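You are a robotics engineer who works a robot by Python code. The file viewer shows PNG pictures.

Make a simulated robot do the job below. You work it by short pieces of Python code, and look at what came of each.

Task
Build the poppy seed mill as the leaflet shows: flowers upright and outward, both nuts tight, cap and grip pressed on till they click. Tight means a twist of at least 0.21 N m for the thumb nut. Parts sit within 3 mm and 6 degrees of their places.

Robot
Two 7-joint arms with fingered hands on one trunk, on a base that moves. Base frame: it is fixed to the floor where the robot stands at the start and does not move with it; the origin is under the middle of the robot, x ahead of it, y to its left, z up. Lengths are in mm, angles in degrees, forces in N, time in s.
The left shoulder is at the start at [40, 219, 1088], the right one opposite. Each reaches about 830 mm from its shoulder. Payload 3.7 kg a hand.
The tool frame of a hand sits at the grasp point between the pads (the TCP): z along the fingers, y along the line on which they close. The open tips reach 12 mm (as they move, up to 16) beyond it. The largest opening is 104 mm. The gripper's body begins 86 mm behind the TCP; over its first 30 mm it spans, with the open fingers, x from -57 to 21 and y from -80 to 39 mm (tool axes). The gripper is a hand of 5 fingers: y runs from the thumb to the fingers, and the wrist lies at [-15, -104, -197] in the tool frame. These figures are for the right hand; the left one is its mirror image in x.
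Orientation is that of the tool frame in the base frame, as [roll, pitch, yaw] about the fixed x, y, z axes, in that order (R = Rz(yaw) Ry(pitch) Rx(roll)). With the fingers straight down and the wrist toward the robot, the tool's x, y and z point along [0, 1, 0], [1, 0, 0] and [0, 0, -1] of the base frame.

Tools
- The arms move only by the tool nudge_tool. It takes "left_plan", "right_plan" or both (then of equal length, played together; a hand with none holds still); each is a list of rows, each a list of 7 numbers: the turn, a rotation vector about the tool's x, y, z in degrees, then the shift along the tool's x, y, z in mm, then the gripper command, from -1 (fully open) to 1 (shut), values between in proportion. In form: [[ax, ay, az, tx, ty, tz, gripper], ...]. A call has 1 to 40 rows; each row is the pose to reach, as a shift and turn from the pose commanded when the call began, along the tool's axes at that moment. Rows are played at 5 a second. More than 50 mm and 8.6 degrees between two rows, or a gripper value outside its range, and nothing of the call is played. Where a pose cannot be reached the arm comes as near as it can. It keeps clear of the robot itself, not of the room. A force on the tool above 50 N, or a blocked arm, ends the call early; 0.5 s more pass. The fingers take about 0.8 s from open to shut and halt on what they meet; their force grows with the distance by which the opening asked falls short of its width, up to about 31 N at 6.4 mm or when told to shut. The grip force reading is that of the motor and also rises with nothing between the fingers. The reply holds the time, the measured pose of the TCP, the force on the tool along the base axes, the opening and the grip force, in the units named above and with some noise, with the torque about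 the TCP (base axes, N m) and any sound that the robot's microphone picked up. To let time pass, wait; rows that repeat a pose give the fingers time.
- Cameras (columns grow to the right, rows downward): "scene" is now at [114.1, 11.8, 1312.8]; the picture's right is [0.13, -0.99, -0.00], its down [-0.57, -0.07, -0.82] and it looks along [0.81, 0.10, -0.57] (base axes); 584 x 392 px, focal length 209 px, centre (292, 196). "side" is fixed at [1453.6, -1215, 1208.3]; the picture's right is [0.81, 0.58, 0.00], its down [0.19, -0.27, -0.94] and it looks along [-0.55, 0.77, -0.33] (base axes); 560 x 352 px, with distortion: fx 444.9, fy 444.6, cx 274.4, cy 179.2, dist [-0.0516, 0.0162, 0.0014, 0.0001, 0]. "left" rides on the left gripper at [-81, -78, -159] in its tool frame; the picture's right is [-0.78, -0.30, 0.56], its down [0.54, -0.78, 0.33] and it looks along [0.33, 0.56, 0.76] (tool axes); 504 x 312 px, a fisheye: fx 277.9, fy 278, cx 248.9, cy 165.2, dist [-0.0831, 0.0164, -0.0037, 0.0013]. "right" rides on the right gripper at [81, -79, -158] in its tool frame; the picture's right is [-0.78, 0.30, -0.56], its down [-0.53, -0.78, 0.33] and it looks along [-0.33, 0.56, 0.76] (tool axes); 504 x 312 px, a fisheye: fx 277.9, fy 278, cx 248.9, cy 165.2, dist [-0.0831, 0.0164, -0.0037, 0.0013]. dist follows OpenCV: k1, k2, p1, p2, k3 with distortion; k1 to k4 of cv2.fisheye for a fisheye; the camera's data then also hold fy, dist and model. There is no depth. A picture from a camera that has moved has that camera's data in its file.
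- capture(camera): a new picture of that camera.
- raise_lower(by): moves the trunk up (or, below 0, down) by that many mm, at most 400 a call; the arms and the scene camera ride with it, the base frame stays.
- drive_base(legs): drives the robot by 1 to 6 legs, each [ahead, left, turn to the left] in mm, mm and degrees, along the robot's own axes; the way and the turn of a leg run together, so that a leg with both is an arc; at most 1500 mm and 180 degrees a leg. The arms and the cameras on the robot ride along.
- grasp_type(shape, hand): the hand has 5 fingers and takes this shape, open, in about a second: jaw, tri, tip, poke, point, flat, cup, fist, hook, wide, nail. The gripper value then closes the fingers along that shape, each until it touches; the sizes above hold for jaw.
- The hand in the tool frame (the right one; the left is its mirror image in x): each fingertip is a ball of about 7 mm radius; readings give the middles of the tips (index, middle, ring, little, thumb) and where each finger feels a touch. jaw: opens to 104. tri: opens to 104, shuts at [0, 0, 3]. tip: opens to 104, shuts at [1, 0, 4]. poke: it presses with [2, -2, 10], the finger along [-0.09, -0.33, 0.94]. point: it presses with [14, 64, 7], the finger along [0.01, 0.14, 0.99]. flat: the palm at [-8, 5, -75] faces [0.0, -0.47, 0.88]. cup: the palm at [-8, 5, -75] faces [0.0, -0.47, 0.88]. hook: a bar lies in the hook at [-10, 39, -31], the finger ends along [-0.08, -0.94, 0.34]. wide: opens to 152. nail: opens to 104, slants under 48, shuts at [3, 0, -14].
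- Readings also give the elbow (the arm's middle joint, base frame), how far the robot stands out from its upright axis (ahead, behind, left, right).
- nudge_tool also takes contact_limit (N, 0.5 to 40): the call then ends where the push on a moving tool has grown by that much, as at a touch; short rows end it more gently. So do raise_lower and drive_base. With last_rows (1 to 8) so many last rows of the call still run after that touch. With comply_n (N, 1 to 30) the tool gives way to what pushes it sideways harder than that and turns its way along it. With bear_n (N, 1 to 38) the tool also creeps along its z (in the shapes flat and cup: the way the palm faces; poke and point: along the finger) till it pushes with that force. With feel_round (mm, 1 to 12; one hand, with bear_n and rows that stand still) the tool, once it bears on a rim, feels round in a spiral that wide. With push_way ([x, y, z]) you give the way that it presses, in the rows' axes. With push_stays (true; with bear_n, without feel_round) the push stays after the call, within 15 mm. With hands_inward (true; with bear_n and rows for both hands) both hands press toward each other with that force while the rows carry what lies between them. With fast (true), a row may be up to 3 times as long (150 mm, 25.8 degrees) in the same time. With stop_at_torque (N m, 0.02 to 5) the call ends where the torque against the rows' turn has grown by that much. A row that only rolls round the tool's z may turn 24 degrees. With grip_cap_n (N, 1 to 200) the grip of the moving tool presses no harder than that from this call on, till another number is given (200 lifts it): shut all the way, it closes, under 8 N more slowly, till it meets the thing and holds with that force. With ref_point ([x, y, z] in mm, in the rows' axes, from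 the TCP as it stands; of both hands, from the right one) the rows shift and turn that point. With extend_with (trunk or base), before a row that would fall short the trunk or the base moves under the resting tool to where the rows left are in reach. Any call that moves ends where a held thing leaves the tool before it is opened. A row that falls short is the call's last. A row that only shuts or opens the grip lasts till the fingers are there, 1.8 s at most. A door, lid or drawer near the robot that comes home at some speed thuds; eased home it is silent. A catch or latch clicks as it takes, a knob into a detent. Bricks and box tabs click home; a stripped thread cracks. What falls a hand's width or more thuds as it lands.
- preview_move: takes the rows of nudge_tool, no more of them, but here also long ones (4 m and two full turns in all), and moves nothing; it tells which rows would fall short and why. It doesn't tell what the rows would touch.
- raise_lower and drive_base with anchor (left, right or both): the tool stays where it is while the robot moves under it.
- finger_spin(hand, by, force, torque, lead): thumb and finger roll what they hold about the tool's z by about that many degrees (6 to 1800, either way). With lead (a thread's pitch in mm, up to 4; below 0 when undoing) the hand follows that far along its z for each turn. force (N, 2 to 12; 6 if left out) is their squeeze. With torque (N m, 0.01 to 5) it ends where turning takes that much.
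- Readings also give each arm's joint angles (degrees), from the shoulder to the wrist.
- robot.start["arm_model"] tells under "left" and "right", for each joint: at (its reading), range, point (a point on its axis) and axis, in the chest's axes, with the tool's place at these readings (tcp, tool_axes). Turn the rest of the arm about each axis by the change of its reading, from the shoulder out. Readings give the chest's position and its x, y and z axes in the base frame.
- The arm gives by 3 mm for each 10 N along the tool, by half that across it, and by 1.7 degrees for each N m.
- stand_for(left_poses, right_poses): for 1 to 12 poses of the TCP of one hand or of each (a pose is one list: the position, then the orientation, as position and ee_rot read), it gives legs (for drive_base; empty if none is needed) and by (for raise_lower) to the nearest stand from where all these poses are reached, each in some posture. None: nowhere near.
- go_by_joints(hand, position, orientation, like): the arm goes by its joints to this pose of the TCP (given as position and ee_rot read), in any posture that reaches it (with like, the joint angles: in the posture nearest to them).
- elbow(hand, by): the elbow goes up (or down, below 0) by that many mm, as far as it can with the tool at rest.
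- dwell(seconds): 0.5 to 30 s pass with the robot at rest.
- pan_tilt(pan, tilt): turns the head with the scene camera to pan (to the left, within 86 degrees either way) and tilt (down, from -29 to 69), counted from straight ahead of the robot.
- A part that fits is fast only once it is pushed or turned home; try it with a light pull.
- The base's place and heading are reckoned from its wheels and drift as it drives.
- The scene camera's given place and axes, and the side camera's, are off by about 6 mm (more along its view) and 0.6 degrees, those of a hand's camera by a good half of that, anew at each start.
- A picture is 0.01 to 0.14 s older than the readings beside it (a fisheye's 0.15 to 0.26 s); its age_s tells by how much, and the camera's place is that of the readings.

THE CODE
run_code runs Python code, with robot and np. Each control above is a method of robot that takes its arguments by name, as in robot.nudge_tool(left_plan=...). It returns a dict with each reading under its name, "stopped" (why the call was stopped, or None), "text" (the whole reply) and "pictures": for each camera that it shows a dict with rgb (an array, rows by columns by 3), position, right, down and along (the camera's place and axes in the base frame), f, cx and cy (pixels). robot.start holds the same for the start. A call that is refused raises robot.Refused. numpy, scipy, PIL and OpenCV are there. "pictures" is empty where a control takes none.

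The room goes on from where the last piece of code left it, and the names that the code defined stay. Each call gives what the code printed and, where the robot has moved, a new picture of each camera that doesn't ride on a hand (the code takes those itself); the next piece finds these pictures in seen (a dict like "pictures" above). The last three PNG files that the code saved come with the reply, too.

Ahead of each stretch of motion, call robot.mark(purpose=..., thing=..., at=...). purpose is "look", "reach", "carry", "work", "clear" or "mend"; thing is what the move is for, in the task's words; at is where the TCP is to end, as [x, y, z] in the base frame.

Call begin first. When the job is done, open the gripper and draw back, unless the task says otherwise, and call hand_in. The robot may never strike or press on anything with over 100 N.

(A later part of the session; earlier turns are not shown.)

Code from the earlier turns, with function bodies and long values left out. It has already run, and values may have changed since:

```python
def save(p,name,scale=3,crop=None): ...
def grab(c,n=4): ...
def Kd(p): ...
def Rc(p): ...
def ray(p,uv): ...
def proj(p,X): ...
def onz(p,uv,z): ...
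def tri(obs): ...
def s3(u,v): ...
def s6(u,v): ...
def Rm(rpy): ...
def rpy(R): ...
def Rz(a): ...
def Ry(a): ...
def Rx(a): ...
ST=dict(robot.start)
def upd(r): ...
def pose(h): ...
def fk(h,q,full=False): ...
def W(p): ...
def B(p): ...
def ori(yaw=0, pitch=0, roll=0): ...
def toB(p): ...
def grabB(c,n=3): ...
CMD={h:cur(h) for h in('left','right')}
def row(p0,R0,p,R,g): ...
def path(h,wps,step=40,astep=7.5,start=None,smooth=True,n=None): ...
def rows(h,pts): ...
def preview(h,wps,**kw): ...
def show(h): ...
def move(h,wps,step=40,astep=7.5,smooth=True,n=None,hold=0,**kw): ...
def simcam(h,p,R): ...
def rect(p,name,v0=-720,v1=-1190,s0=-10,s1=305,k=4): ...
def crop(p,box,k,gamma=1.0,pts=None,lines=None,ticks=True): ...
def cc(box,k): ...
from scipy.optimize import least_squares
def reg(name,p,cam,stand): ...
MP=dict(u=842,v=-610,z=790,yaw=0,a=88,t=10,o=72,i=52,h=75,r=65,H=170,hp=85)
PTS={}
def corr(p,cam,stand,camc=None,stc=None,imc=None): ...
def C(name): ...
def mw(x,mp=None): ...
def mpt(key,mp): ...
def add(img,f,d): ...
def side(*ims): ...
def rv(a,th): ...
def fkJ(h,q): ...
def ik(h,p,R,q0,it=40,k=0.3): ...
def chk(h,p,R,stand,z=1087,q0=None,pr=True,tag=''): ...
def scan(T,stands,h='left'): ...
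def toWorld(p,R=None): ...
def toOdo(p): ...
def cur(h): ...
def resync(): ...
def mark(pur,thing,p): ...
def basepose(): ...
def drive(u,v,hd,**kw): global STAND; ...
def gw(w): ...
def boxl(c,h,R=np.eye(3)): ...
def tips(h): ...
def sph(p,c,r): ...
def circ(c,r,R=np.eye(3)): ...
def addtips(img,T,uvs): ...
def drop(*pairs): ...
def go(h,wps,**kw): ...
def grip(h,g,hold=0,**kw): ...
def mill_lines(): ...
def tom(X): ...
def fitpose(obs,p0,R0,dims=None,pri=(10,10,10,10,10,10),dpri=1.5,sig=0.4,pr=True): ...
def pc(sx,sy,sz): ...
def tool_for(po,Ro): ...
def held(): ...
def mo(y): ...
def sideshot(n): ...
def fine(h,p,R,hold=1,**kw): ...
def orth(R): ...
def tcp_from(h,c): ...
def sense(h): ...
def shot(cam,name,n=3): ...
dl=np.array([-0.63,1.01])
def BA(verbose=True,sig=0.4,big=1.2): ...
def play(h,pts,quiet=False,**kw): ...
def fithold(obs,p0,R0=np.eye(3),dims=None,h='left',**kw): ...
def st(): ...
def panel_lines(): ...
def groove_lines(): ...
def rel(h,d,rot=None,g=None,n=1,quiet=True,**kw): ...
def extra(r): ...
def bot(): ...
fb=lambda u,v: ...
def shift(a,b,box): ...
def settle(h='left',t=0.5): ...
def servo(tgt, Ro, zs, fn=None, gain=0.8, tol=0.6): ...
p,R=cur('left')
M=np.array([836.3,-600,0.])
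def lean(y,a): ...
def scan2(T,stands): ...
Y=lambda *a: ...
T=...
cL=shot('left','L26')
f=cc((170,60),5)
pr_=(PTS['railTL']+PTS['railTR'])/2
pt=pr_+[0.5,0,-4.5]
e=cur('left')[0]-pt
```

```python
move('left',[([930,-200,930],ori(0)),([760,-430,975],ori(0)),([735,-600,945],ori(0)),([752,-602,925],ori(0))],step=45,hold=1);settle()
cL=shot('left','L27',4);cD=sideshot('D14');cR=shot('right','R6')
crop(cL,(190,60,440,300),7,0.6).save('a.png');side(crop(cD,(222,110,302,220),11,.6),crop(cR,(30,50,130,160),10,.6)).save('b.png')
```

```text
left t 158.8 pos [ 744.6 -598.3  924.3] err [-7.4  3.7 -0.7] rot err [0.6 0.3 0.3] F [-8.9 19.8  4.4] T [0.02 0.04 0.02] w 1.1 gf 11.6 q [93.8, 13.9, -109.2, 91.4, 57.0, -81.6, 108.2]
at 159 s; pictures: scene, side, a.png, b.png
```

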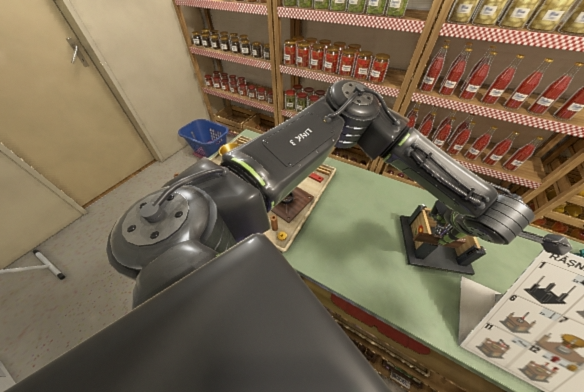

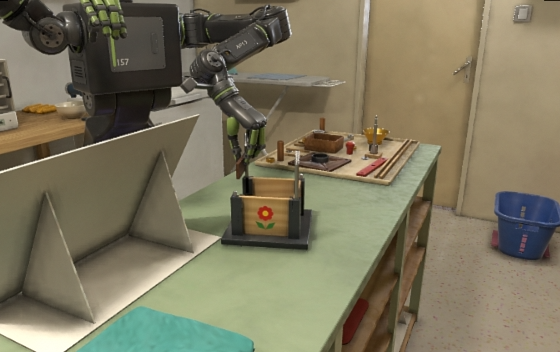

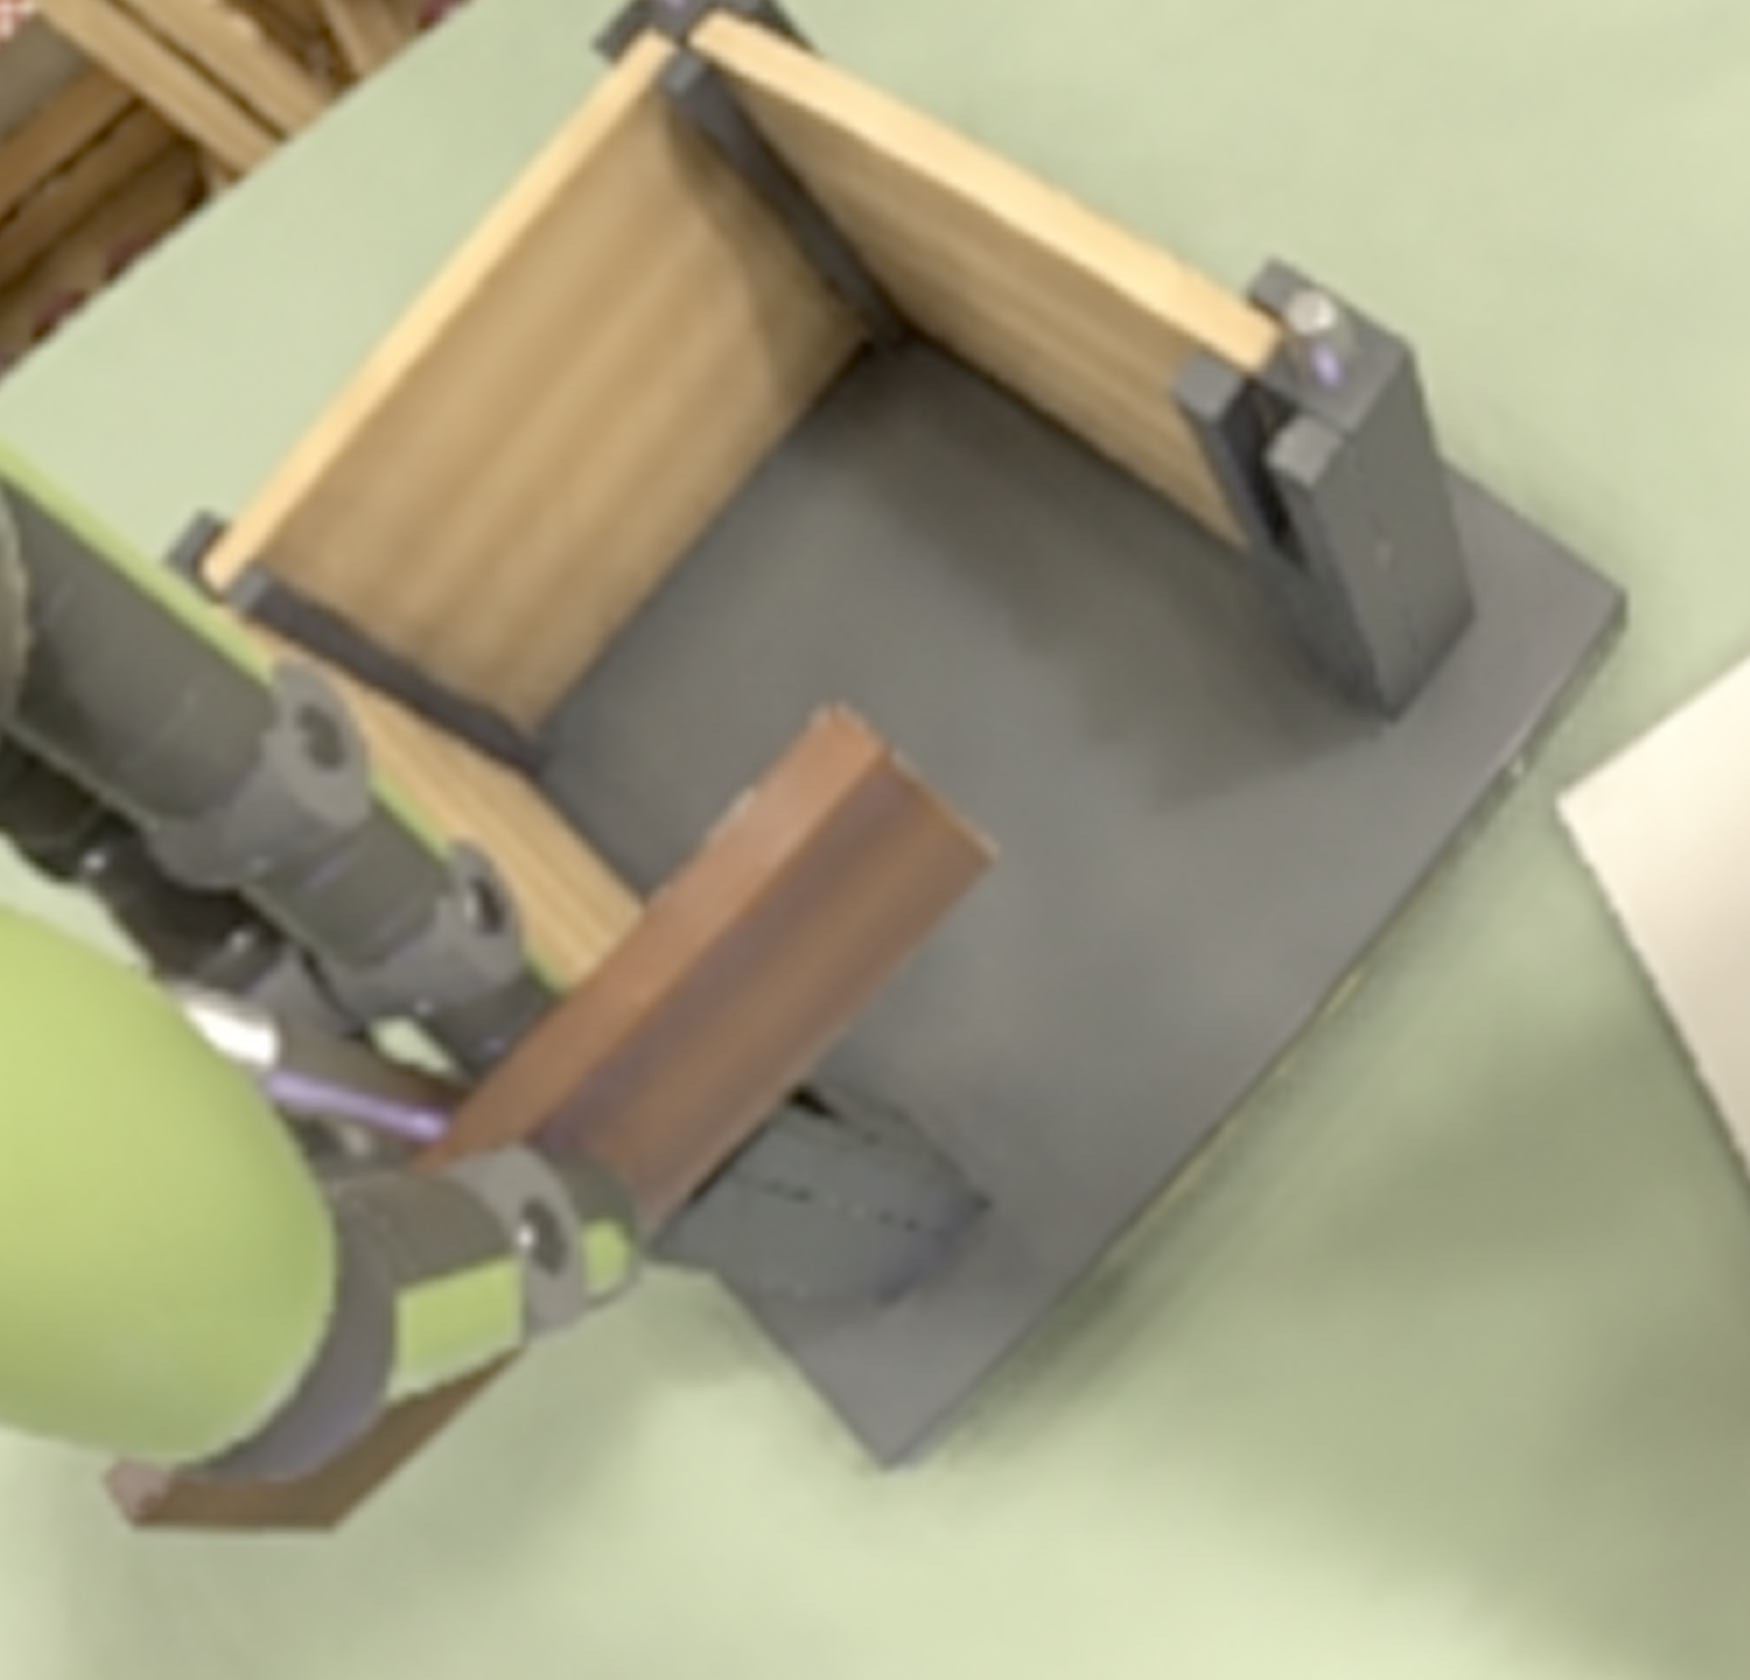

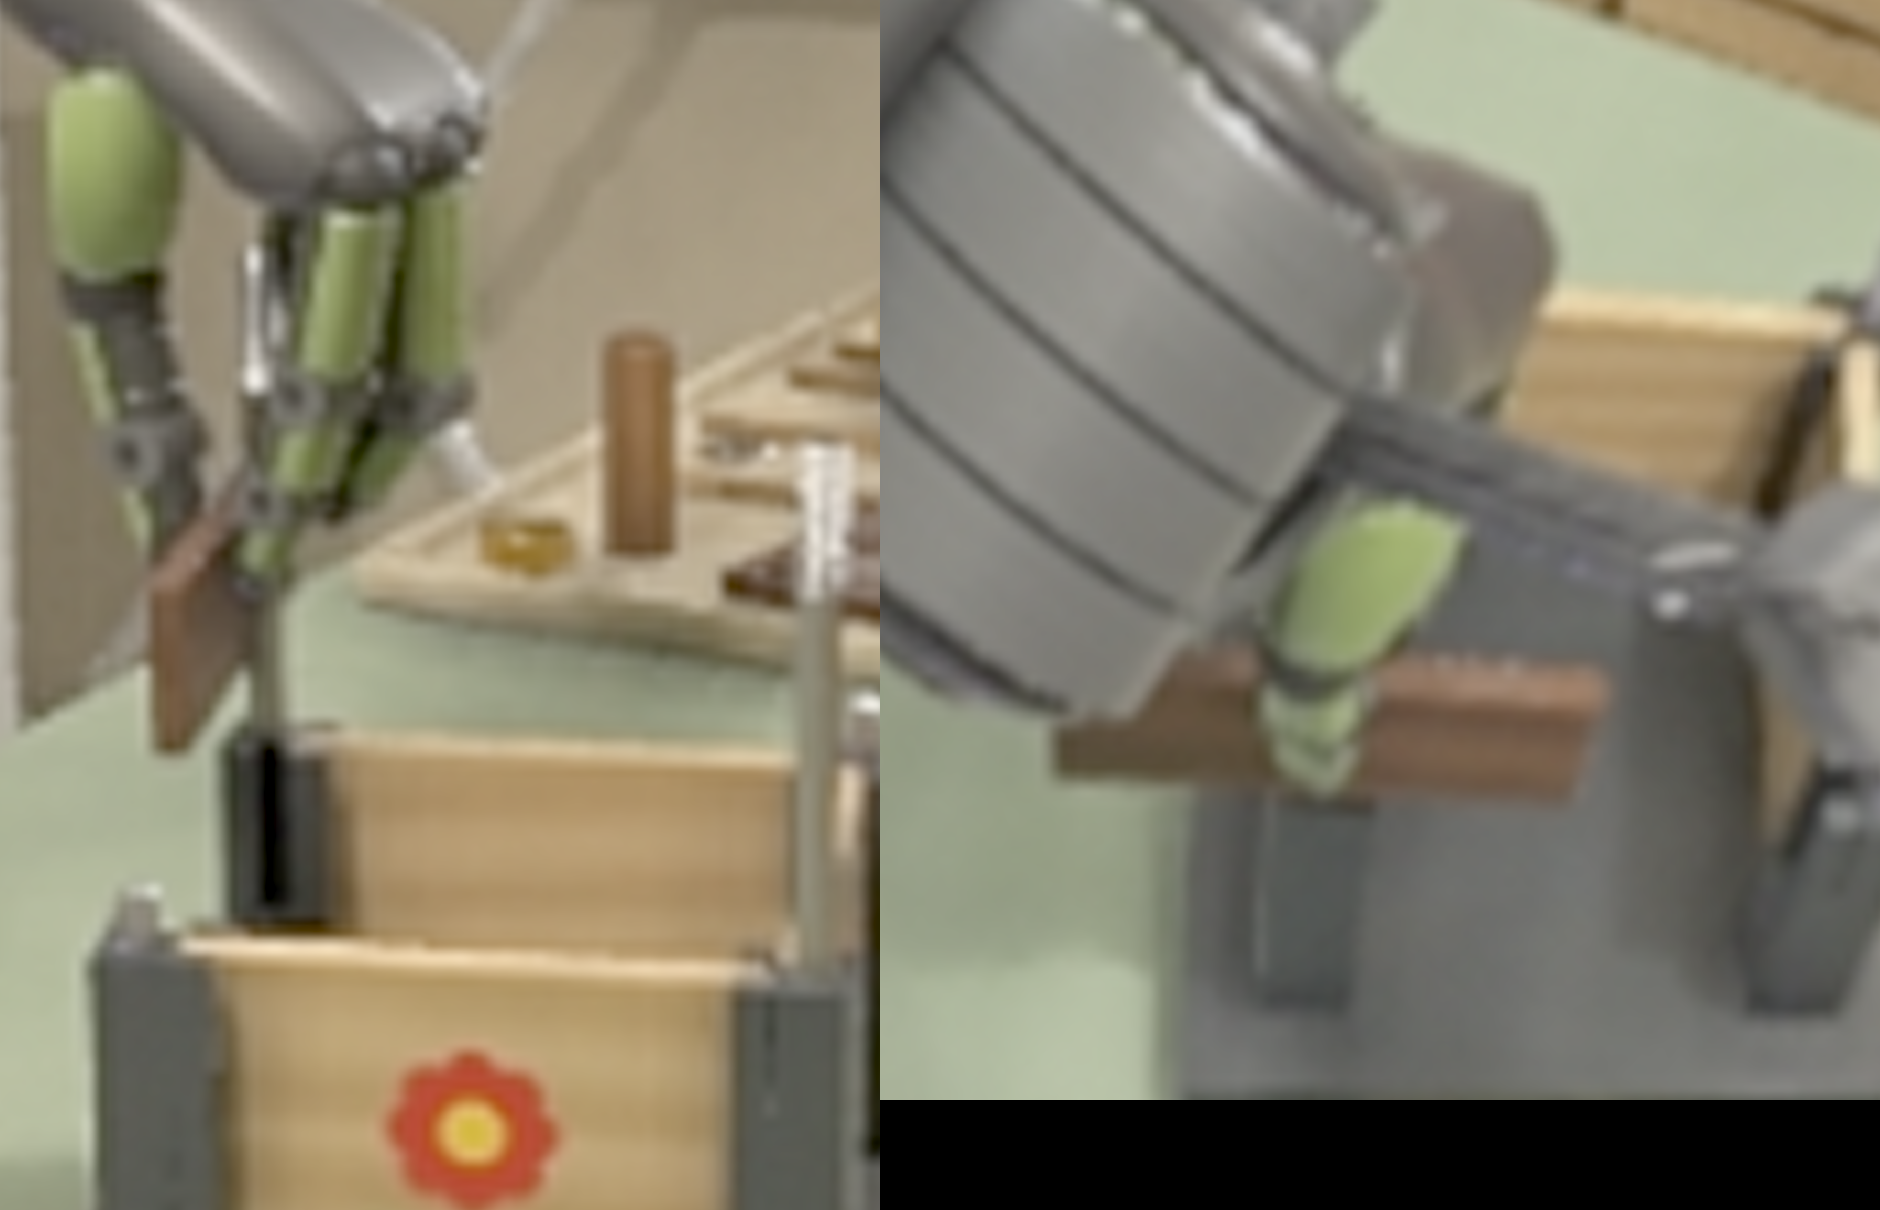

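```python
f=cc((190,60),7)
MP_OLD=dict(MP)
def fitmill(obs,init=None,pr=True):
    def res(x):
        mp=dict(MP,u=x[0],v=x[1],yaw=x[2]);r=np.concatenate([(proj(c,mpt(k,mp))-np.array(uv)) for c,k,uv in obs])
        return r
    s=least_squares(res,init or [MP['u'],MP['v'],MP['yaw']],loss='soft_l1',f_scale=0.6)
    MP.update(u=s.x[0],v=s.x[1],yaw=s.x[2])
    if pr: print('mill',s.x.round(2),'res',s.fun.round(1))
def ob(c,f,d): return [(c,k,f(*uv)) for k,uv in d.items()]
fitmill(ob(cL,f,{'-i,-o,h':(1272,258),'-o,-o,h':(1412,345),'-o,-i,h':(1310,490),'-i,-i,h':(1172,385),'-r,-r,hp':(1312,310),'-o,-o,0':(1476,612),'-o,-i,0':(1392,722),'-a,-a,0':(1626,594),'-a,a,0':(886,1468),'-o,i,0':(993,1203),'o,-i,h':(593,45),'o,i,h':(208,510)}),[830,-640,-20])
print('shift',np.hypot(MP['u']-MP_OLD['u'],MP['v']-MP_OLD['v']))
p,R=cur('left')
print('rod in tool',(R.T@(mw([-63,63,186])-p)).round(1),'tips',ST['left_fingertips'],ST.get('left_touch'),B(ST['left_mean force']))
print('FR corner',mw([-88.8,-88.8,0]).round(),'stand corner',onz(cL,f(1556,800),784).round())
print('leaflet shift',[shift('D13','D14',b) for b in[(185,108,205,128),(205,228,228,246)]])
crop(cL,(100,30,460,312),4.5,0.6,lines=mill_lines()+[[mw([-63,63,z]) for z in np.linspace(85,186,8)]],pts=tips('left')).save('a.png')
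```

```text
mill [ 822.08 -636.6    18.58] res [ 0.3  0.2 -0.3 -0.  -0.1 -1.2  0.3  0.5 -0.1  0.6  0.   0.4  0.8 -0.1
 -0.3 -0.4  0.1 -0.5 -0.1 -0.1 -0.  -0.3 -0.7  0.2]
shift 39.06362385950997
rod in tool [  2.   -2.6 -57.6] tips [[-7.3, 2.9, 4.5], [10.2, -3.3, -1.9], [25.2, -3.7, -65.3], [37.0, -5.4, -70.1], [-4.1, -17.3, 3.9]] [[-8.2, -2.1, 3.8], [5.9, -2.2, -0.5], None, None, [-2.9, -12.5, 4.7]] [-10.30160634  19.44695881   4.52      ]
FR corner [ 766. -749.  796.] stand corner [ 748. -722.  784.]
leaflet shift [array([-0.14,  0.15]), array([-0.96,  0.3 ])]
at 159 s; pictures: a.png
```

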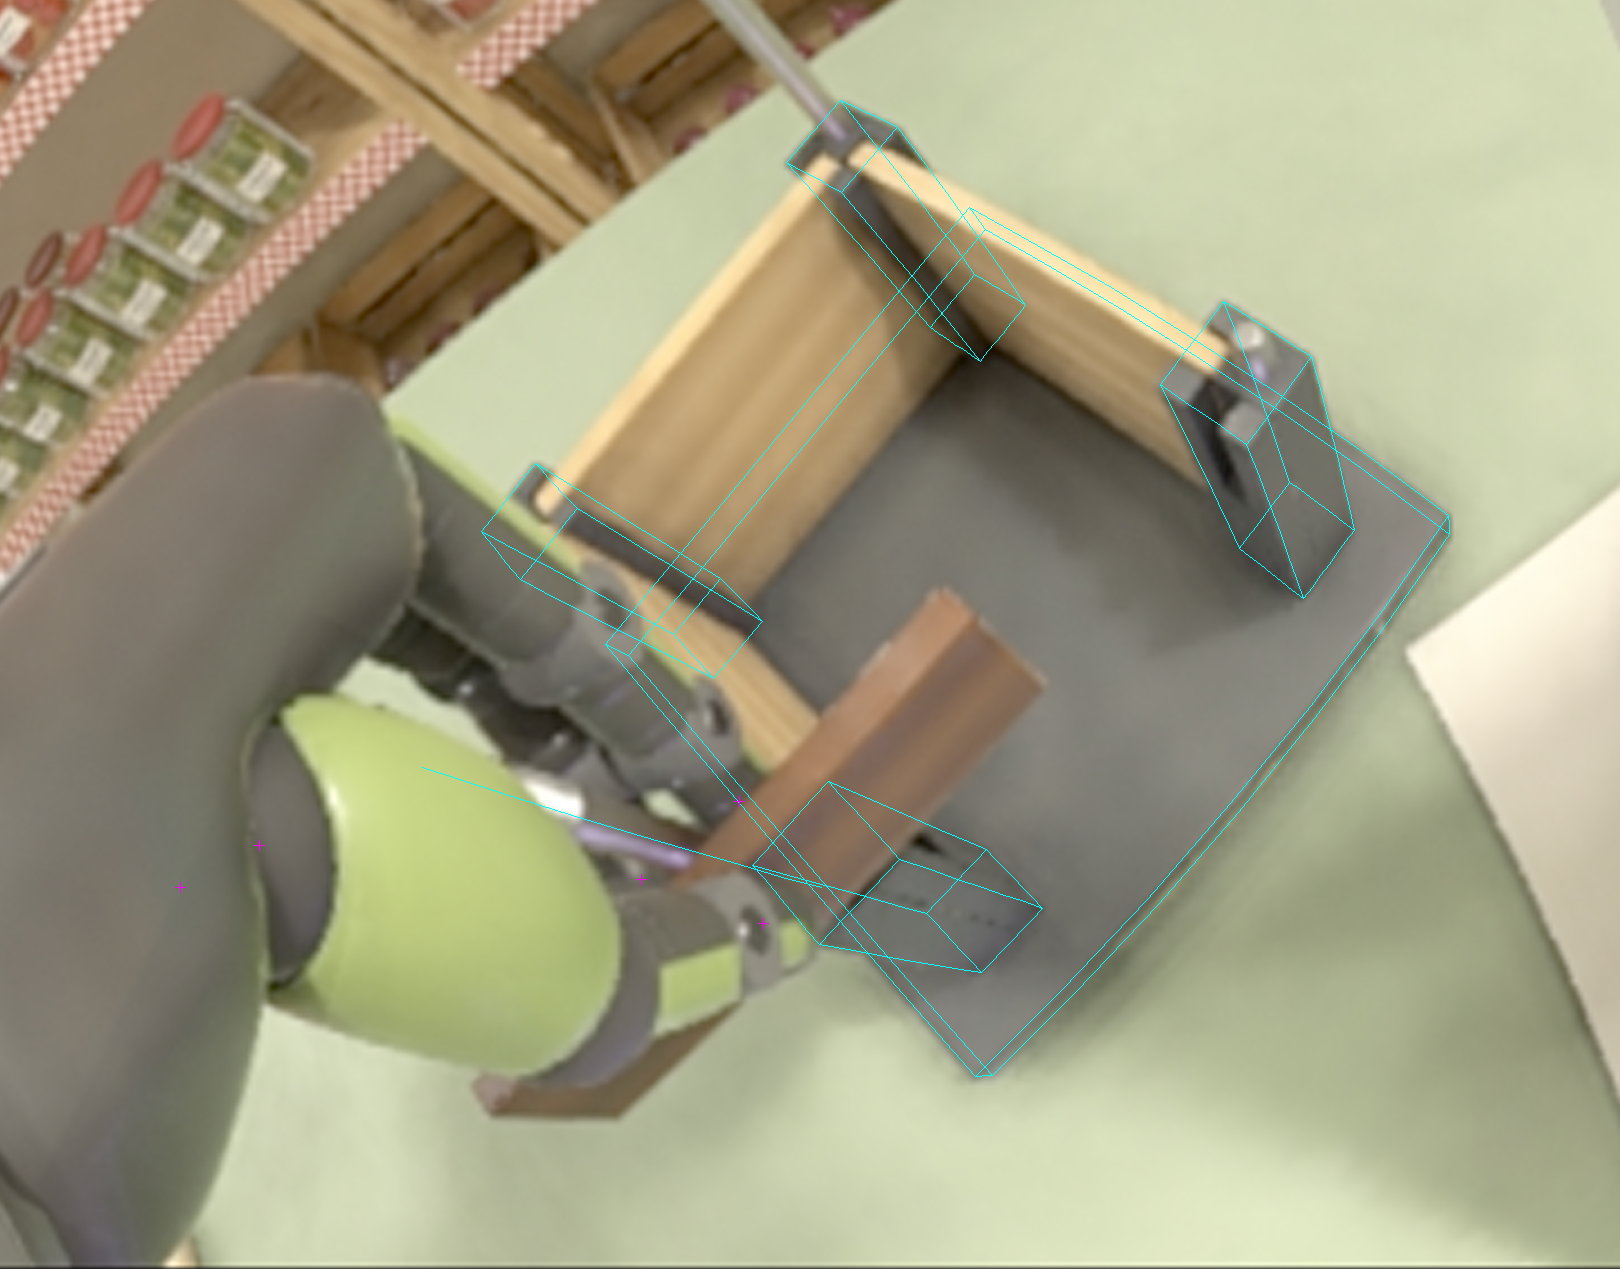

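```python
p,R=cur('left');mark('mend','mill base',p+[-6,1,80])
move('left',[(p+[-5,1.5,0],ori(0))],n=4,hold=3);print(ST['left_fingertips'],ST.get('left_touch'),B(ST['left_mean force']).round(1))
p,R=cur('left');print('rod in tool',(R.T@(mw([-63,63,186])-p)).round(1))
cL=shot('left','tmp');crop(cL,(190,130,380,300),6,0.6).save('a.png')
```

```text
left t 160.7 pos [ 739.3 -597.7  923.3] err [-0.3 -0.8 -0.8] rot err [ 0.3 -0.2  0.3] F [1.9 9.4 2.8] T [-0.01 -0.03  0.01] w 1.2 gf 12.0 q [94.4, 14.1, -110.1, 93.9, 56.4, -82.0, 110.8]
[[-9.0, 3.9, 4.2], [10.2, 3.6, 0.2], [25.2, -3.7, -65.3], [37.0, -5.4, -70.1], [-2.1, -14.2, 4.4]] [[-9.2, 0.2, 3.8], [6.6, 3.2, -1.7], None, None, [-2.4, -9.3, 3.6]] [1.5 8.8 5. ]
rod in tool [  1.    3.2 -58.4]
at 161 s; pictures: scene, side, a.png
```

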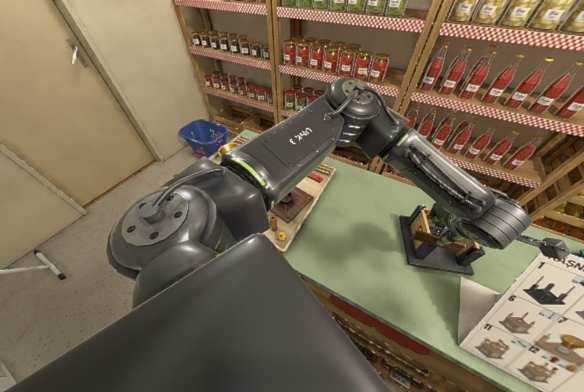

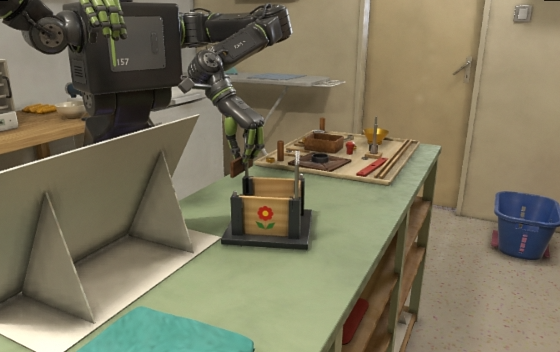

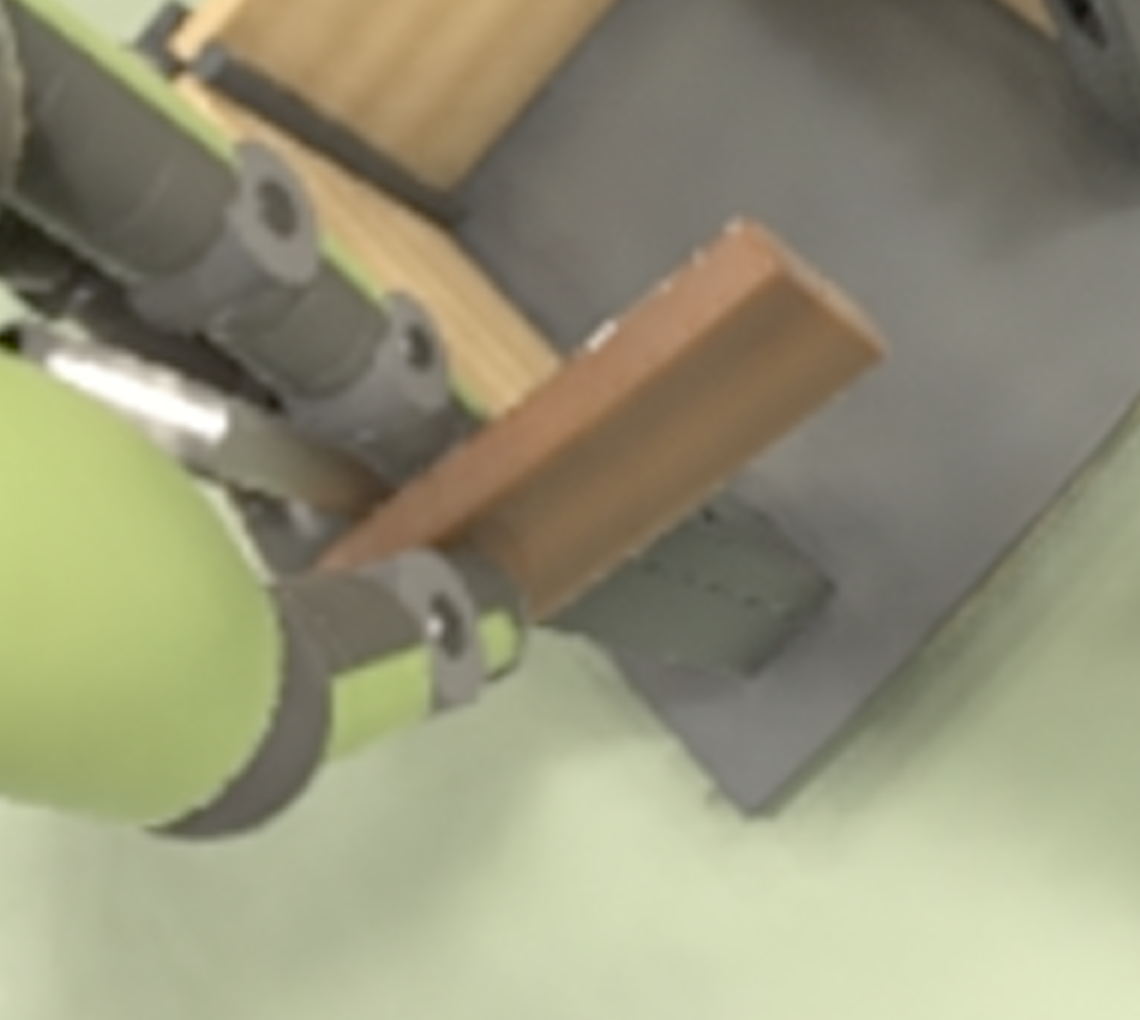

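```python
import inspect
cl=shot('left','Lk0');cr=shot('right','Rk0');cs=shot('scene','Sk0');sd=sideshot('Dk0')
print(ST['left_fingertips'],ST.get('left_touch'));show('left')
L=mill_lines()
for s in(1,-1): L.append([mw([-s*MP['r'],s*MP['r'],84]),mw([-s*MP['r'],s*MP['r'],MP['H']])])
crop(cl,(0,0,504,312),3,0.8,lines=L).save('a.png')
crop(cr,(0,0,504,312),3,0.8,lines=L).save('b.png')
uv=proj(sd,mw([0,0,60]));print(uv)
crop(sd,(uv[0]-80,uv[1]-100,uv[0]+80,uv[1]+50),7,0.8,lines=L).save('c.png')
```

```text
[[-9.0, 3.9, 4.2], [10.2, 3.6, 0.2], [25.2, -3.7, -65.3], [37.0, -5.4, -70.1], [-2.1, -14.2, 4.4]] [[-9.2, 0.2, 3.8], [6.6, 3.2, -1.7], None, None, [-2.4, -9.3, 3.6]]
left t 160.7 pos [ 739.3 -597.7  923.3] err [-0.3 -0.8 -0.8] rot err [ 0.3 -0.2  0.3] F [1.9 9.4 2.8] T [-0.01 -0.03  0.01] w 1.2 gf 12.0 q [94.4, 14.1, -110.1, 93.9, 56.4, -82.0, 110.8]
[268.61455471 197.58963349]
at 161 s; pictures: a.png, b.png, c.png
```

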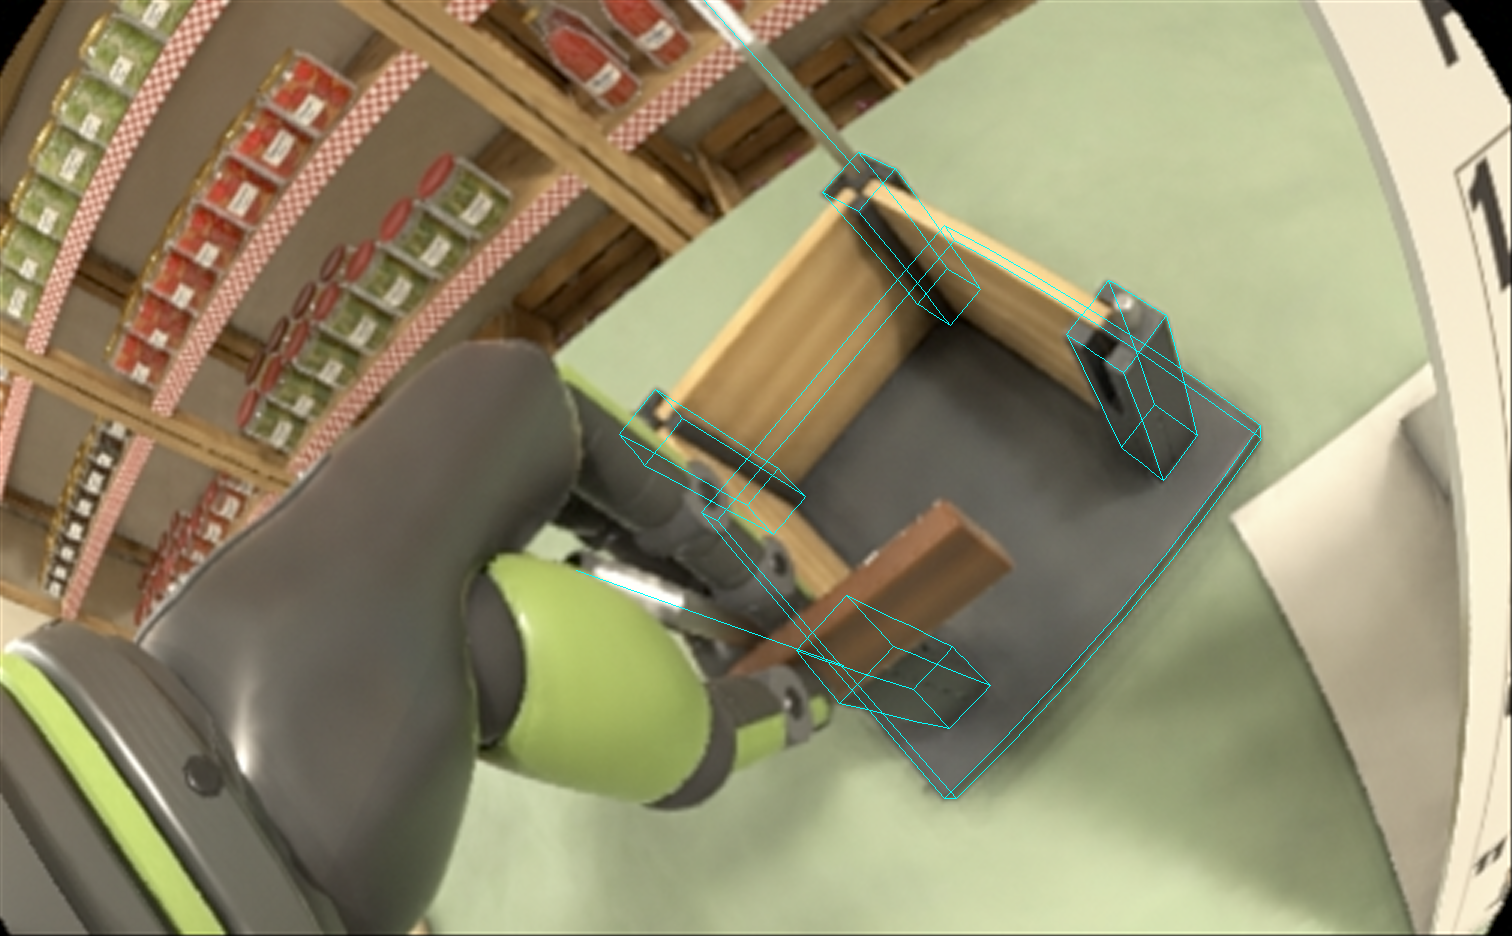

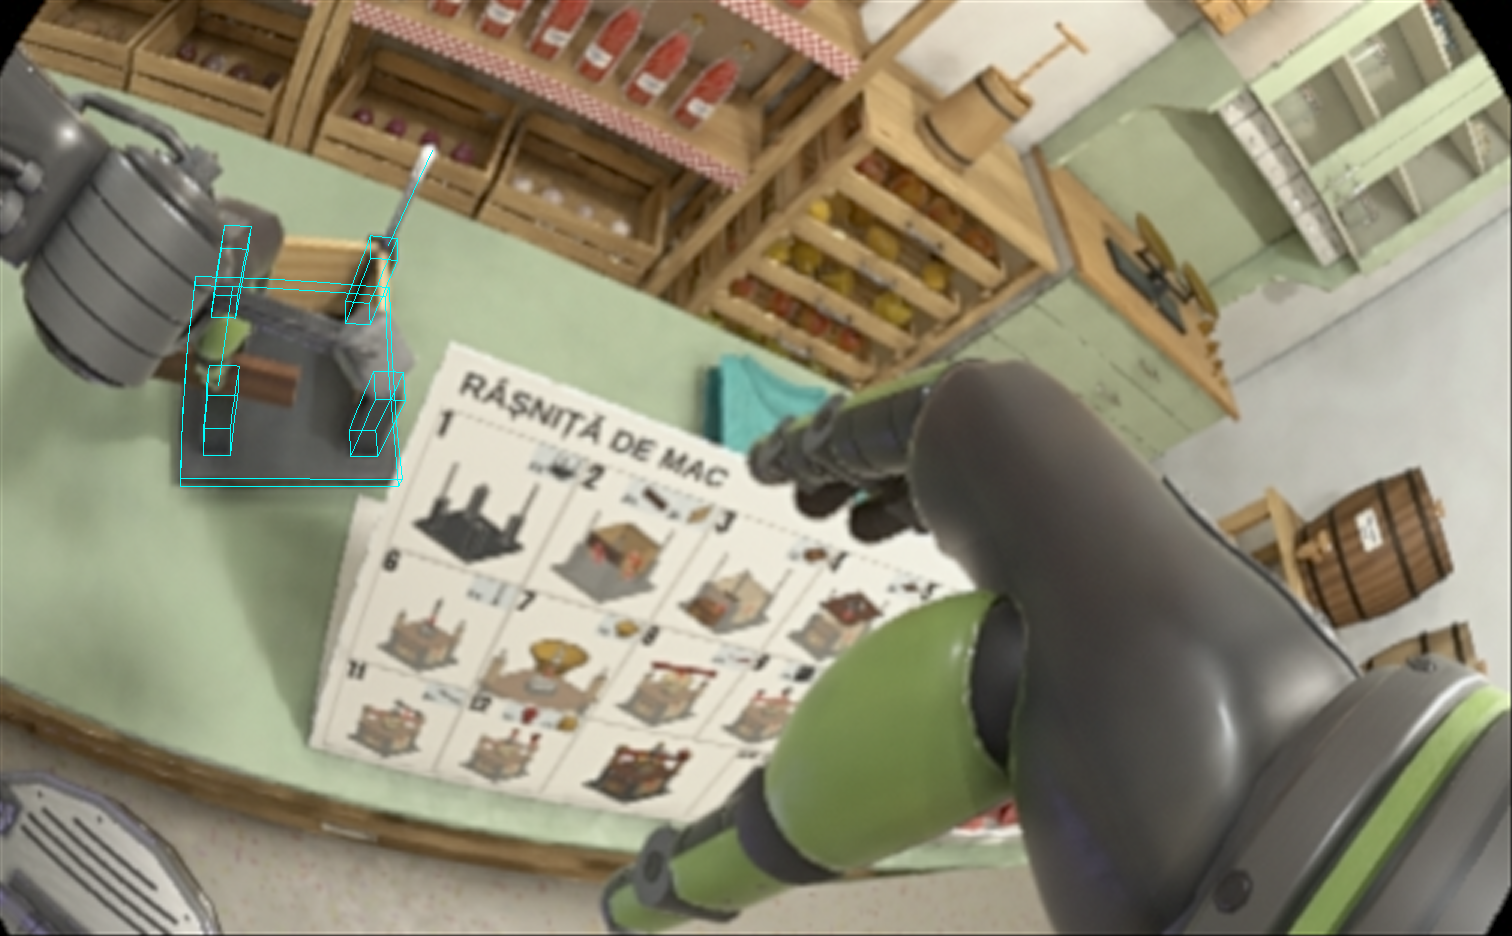

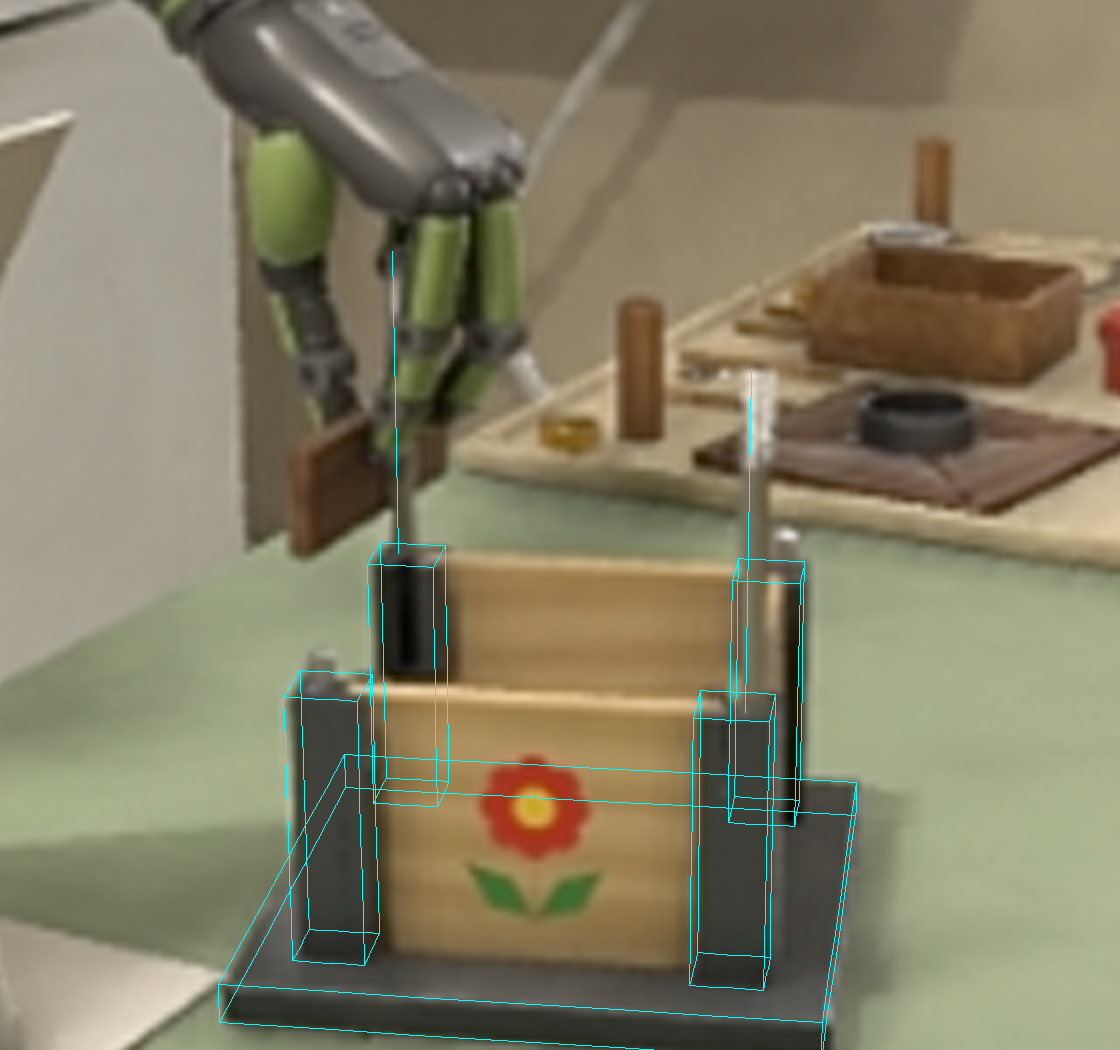

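```python
resync();p0,_=cur('left');R0=ori(0)
mark('mend','front rail',p0+[-1,1.5,95])
VERB=True
r=move('left',[(p0+[-1,2,3],R0),(p0+[-1.5,2,22],R0)],step=4,smooth=False,contact_limit=8)
print(r['stopped'],ST['left_fingertips'],ST.get('left_touch'))
cl=shot('left','Lk1');sd=sideshot('Dk1')
crop(cl,(130,120,380,290),5,0.8,lines=L).save('a.png')
crop(sd,(uv[0]-80,uv[1]-100,uv[0]+80,uv[1]+50),7,0.8,lines=L).save('c.png')
```

```text
left t 162.5 pos [ 738.1 -596.1  934.9] err [0. 0. 0.] rot err [0. 0. 0.] F [0.7 4.9 0.5] T [-0.06  0.05  0.02] w 2.5 gf 12.2 q [95.2, 15.4, -108.8, 95.7, 57.0, -82.7, 110.4]
  | left_touch: [[-6.2, 3.7, 1.6], [4.1, 4.1, -0.7], -, -, [-3.6, -8.9, 4.7]] | left joints allow a turn about the tool's z of: [70.0, -100.0] | stopped in row 6 (left hand): the force on the tool changed by as much as was asked; the commanded pose now lies on the row's line, as far along as the tool got
stopped in row 6 (left hand): the force on the tool changed by as much as was asked; the commanded pose now lies on the row's line, as far along as the tool got [[-9.0, 3.9, 4.2], [8.2, 1.3, -1.3], [25.2, -3.7, -65.3], [37.0, -5.4, -70.1], [-5.2, -14.1, 3.7]] [[-6.2, 3.7, 1.6], [4.1, 4.1, -0.7], None, None, [-3.6, -8.9, 4.7]]
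at 163 s; pictures: scene, side, a.png, c.png
```

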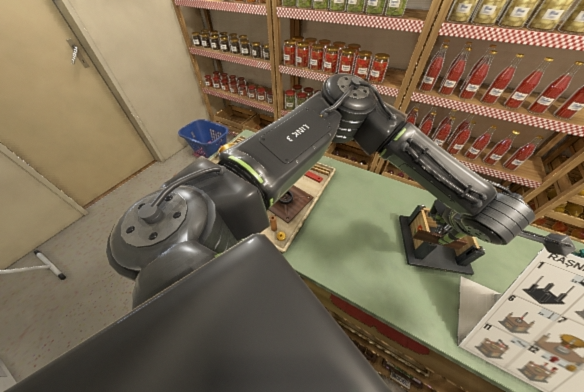

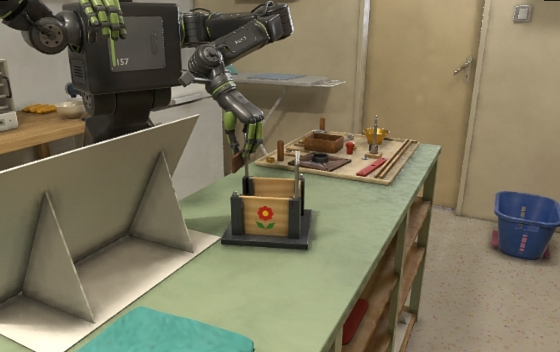

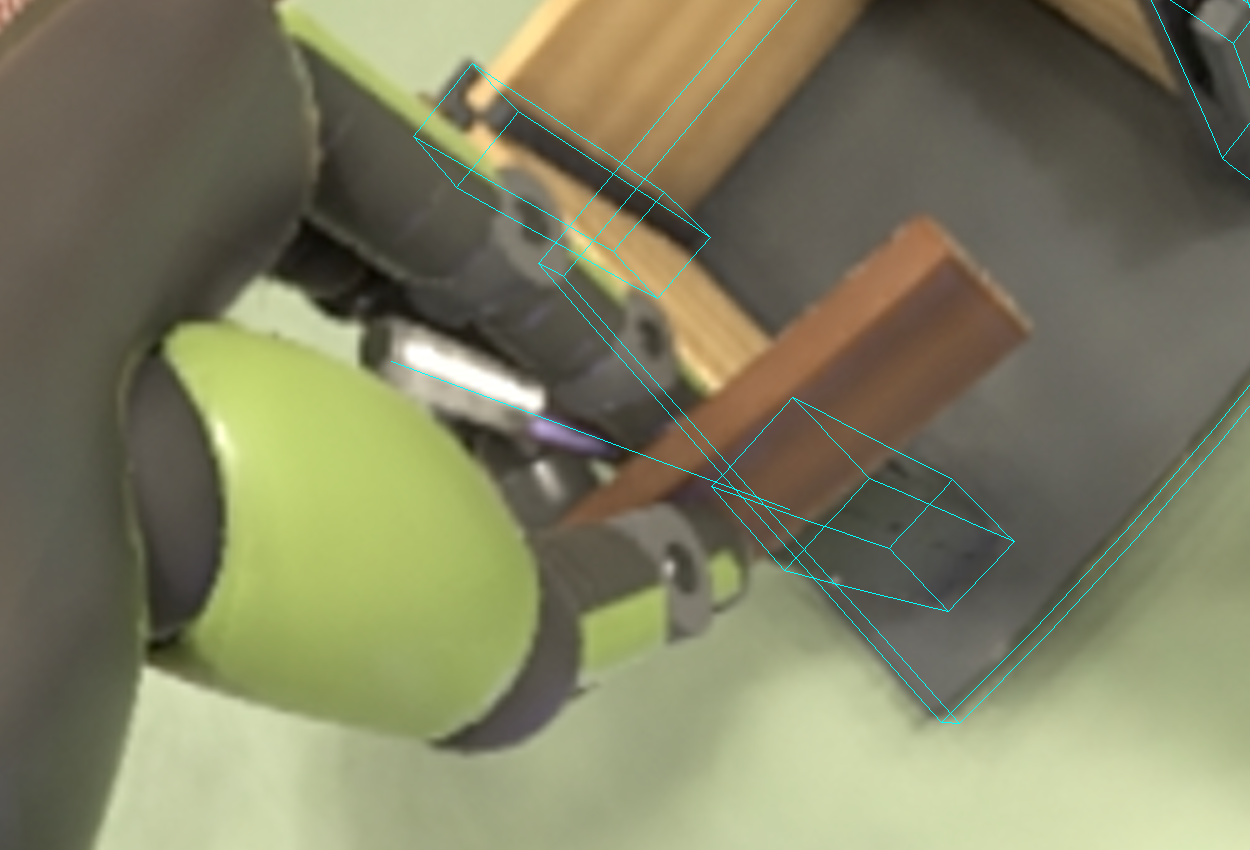

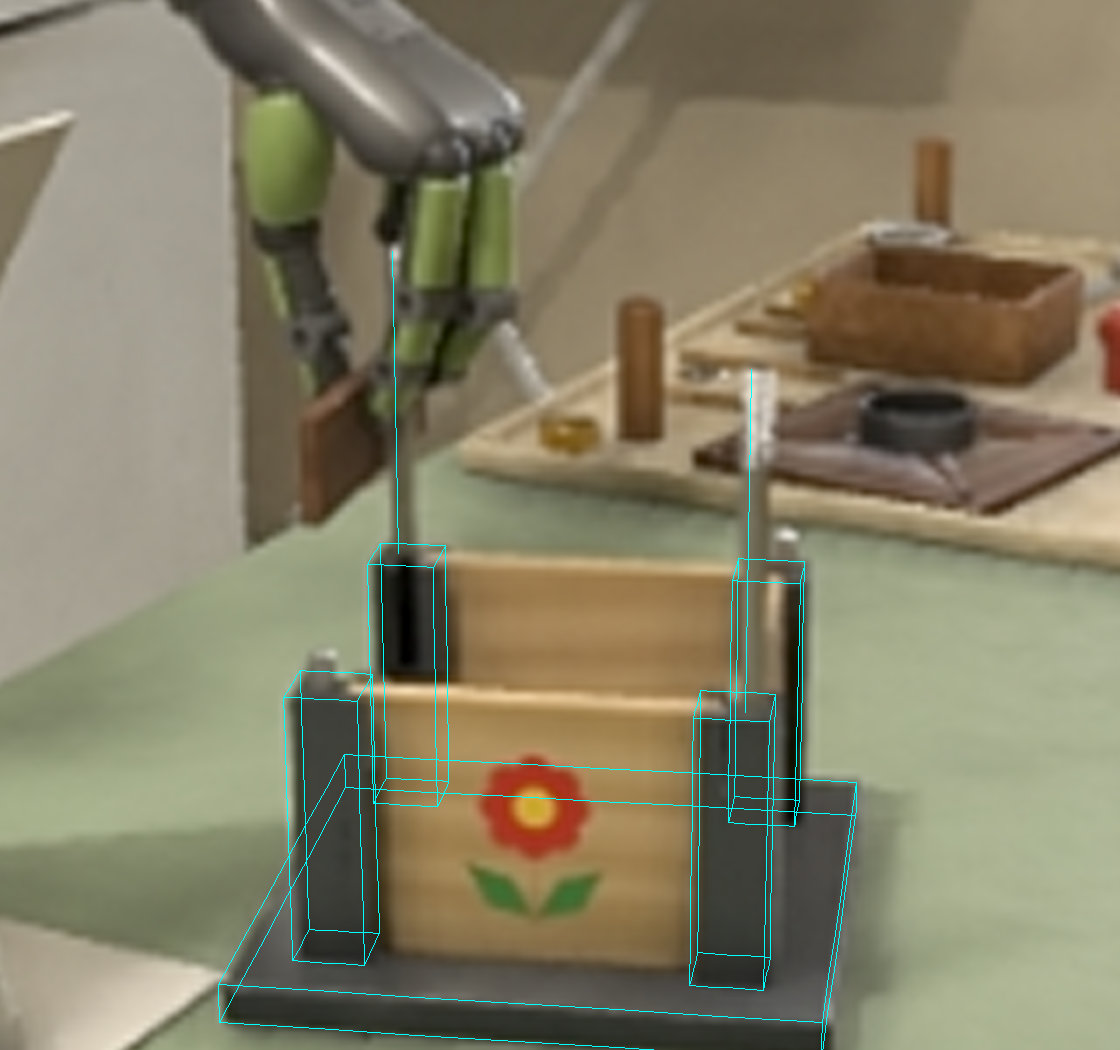

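```python
resync();p0,_=cur('left')
r=move('left',[(p0+[-0.5,0.5,30],R0)],step=5,smooth=False,contact_limit=12)
print(r['stopped'],ST['left_fingertips'],ST.get('left_touch'))
cl=shot('left','Lk2');sd=sideshot('Dk2')
crop(cl,(130,120,380,290),5,0.8,lines=L).save('a.png')
crop(sd,(uv[0]-80,uv[1]-100,uv[0]+80,uv[1]+50),7,0.8,lines=L).save('c.png')
```

```text
left t 165.1 pos [ 737.7 -595.3  965.2] err [0.1 0.3 0.3] rot err [-0.1  0.1 -0.3] F [-0.1 -1.3 -0.2] T [-0.02 -0.01  0.  ] w 2.1 gf 12.1 q [97.8, 16.5, -106.4, 96.9, 59.6, -84.7, 108.0]
  | left_touch: [[-10.1, -0.1, 2.6], [4.5, -2.0, 5.9], -, -, [-3.9, -10.5, 3.9]] | left joints allow a turn about the tool's z of: [180.0, -110.0]
None [[-9.2, 3.6, 3.7], [8.4, 0.1, -0.5], [25.2, -3.7, -65.3], [37.0, -5.4, -70.1], [-4.2, -14.6, 3.3]] [[-10.1, -0.1, 2.6], [4.5, -2.0, 5.9], None, None, [-3.9, -10.5, 3.9]]
at 165 s; pictures: scene, side, a.png, c.png
```

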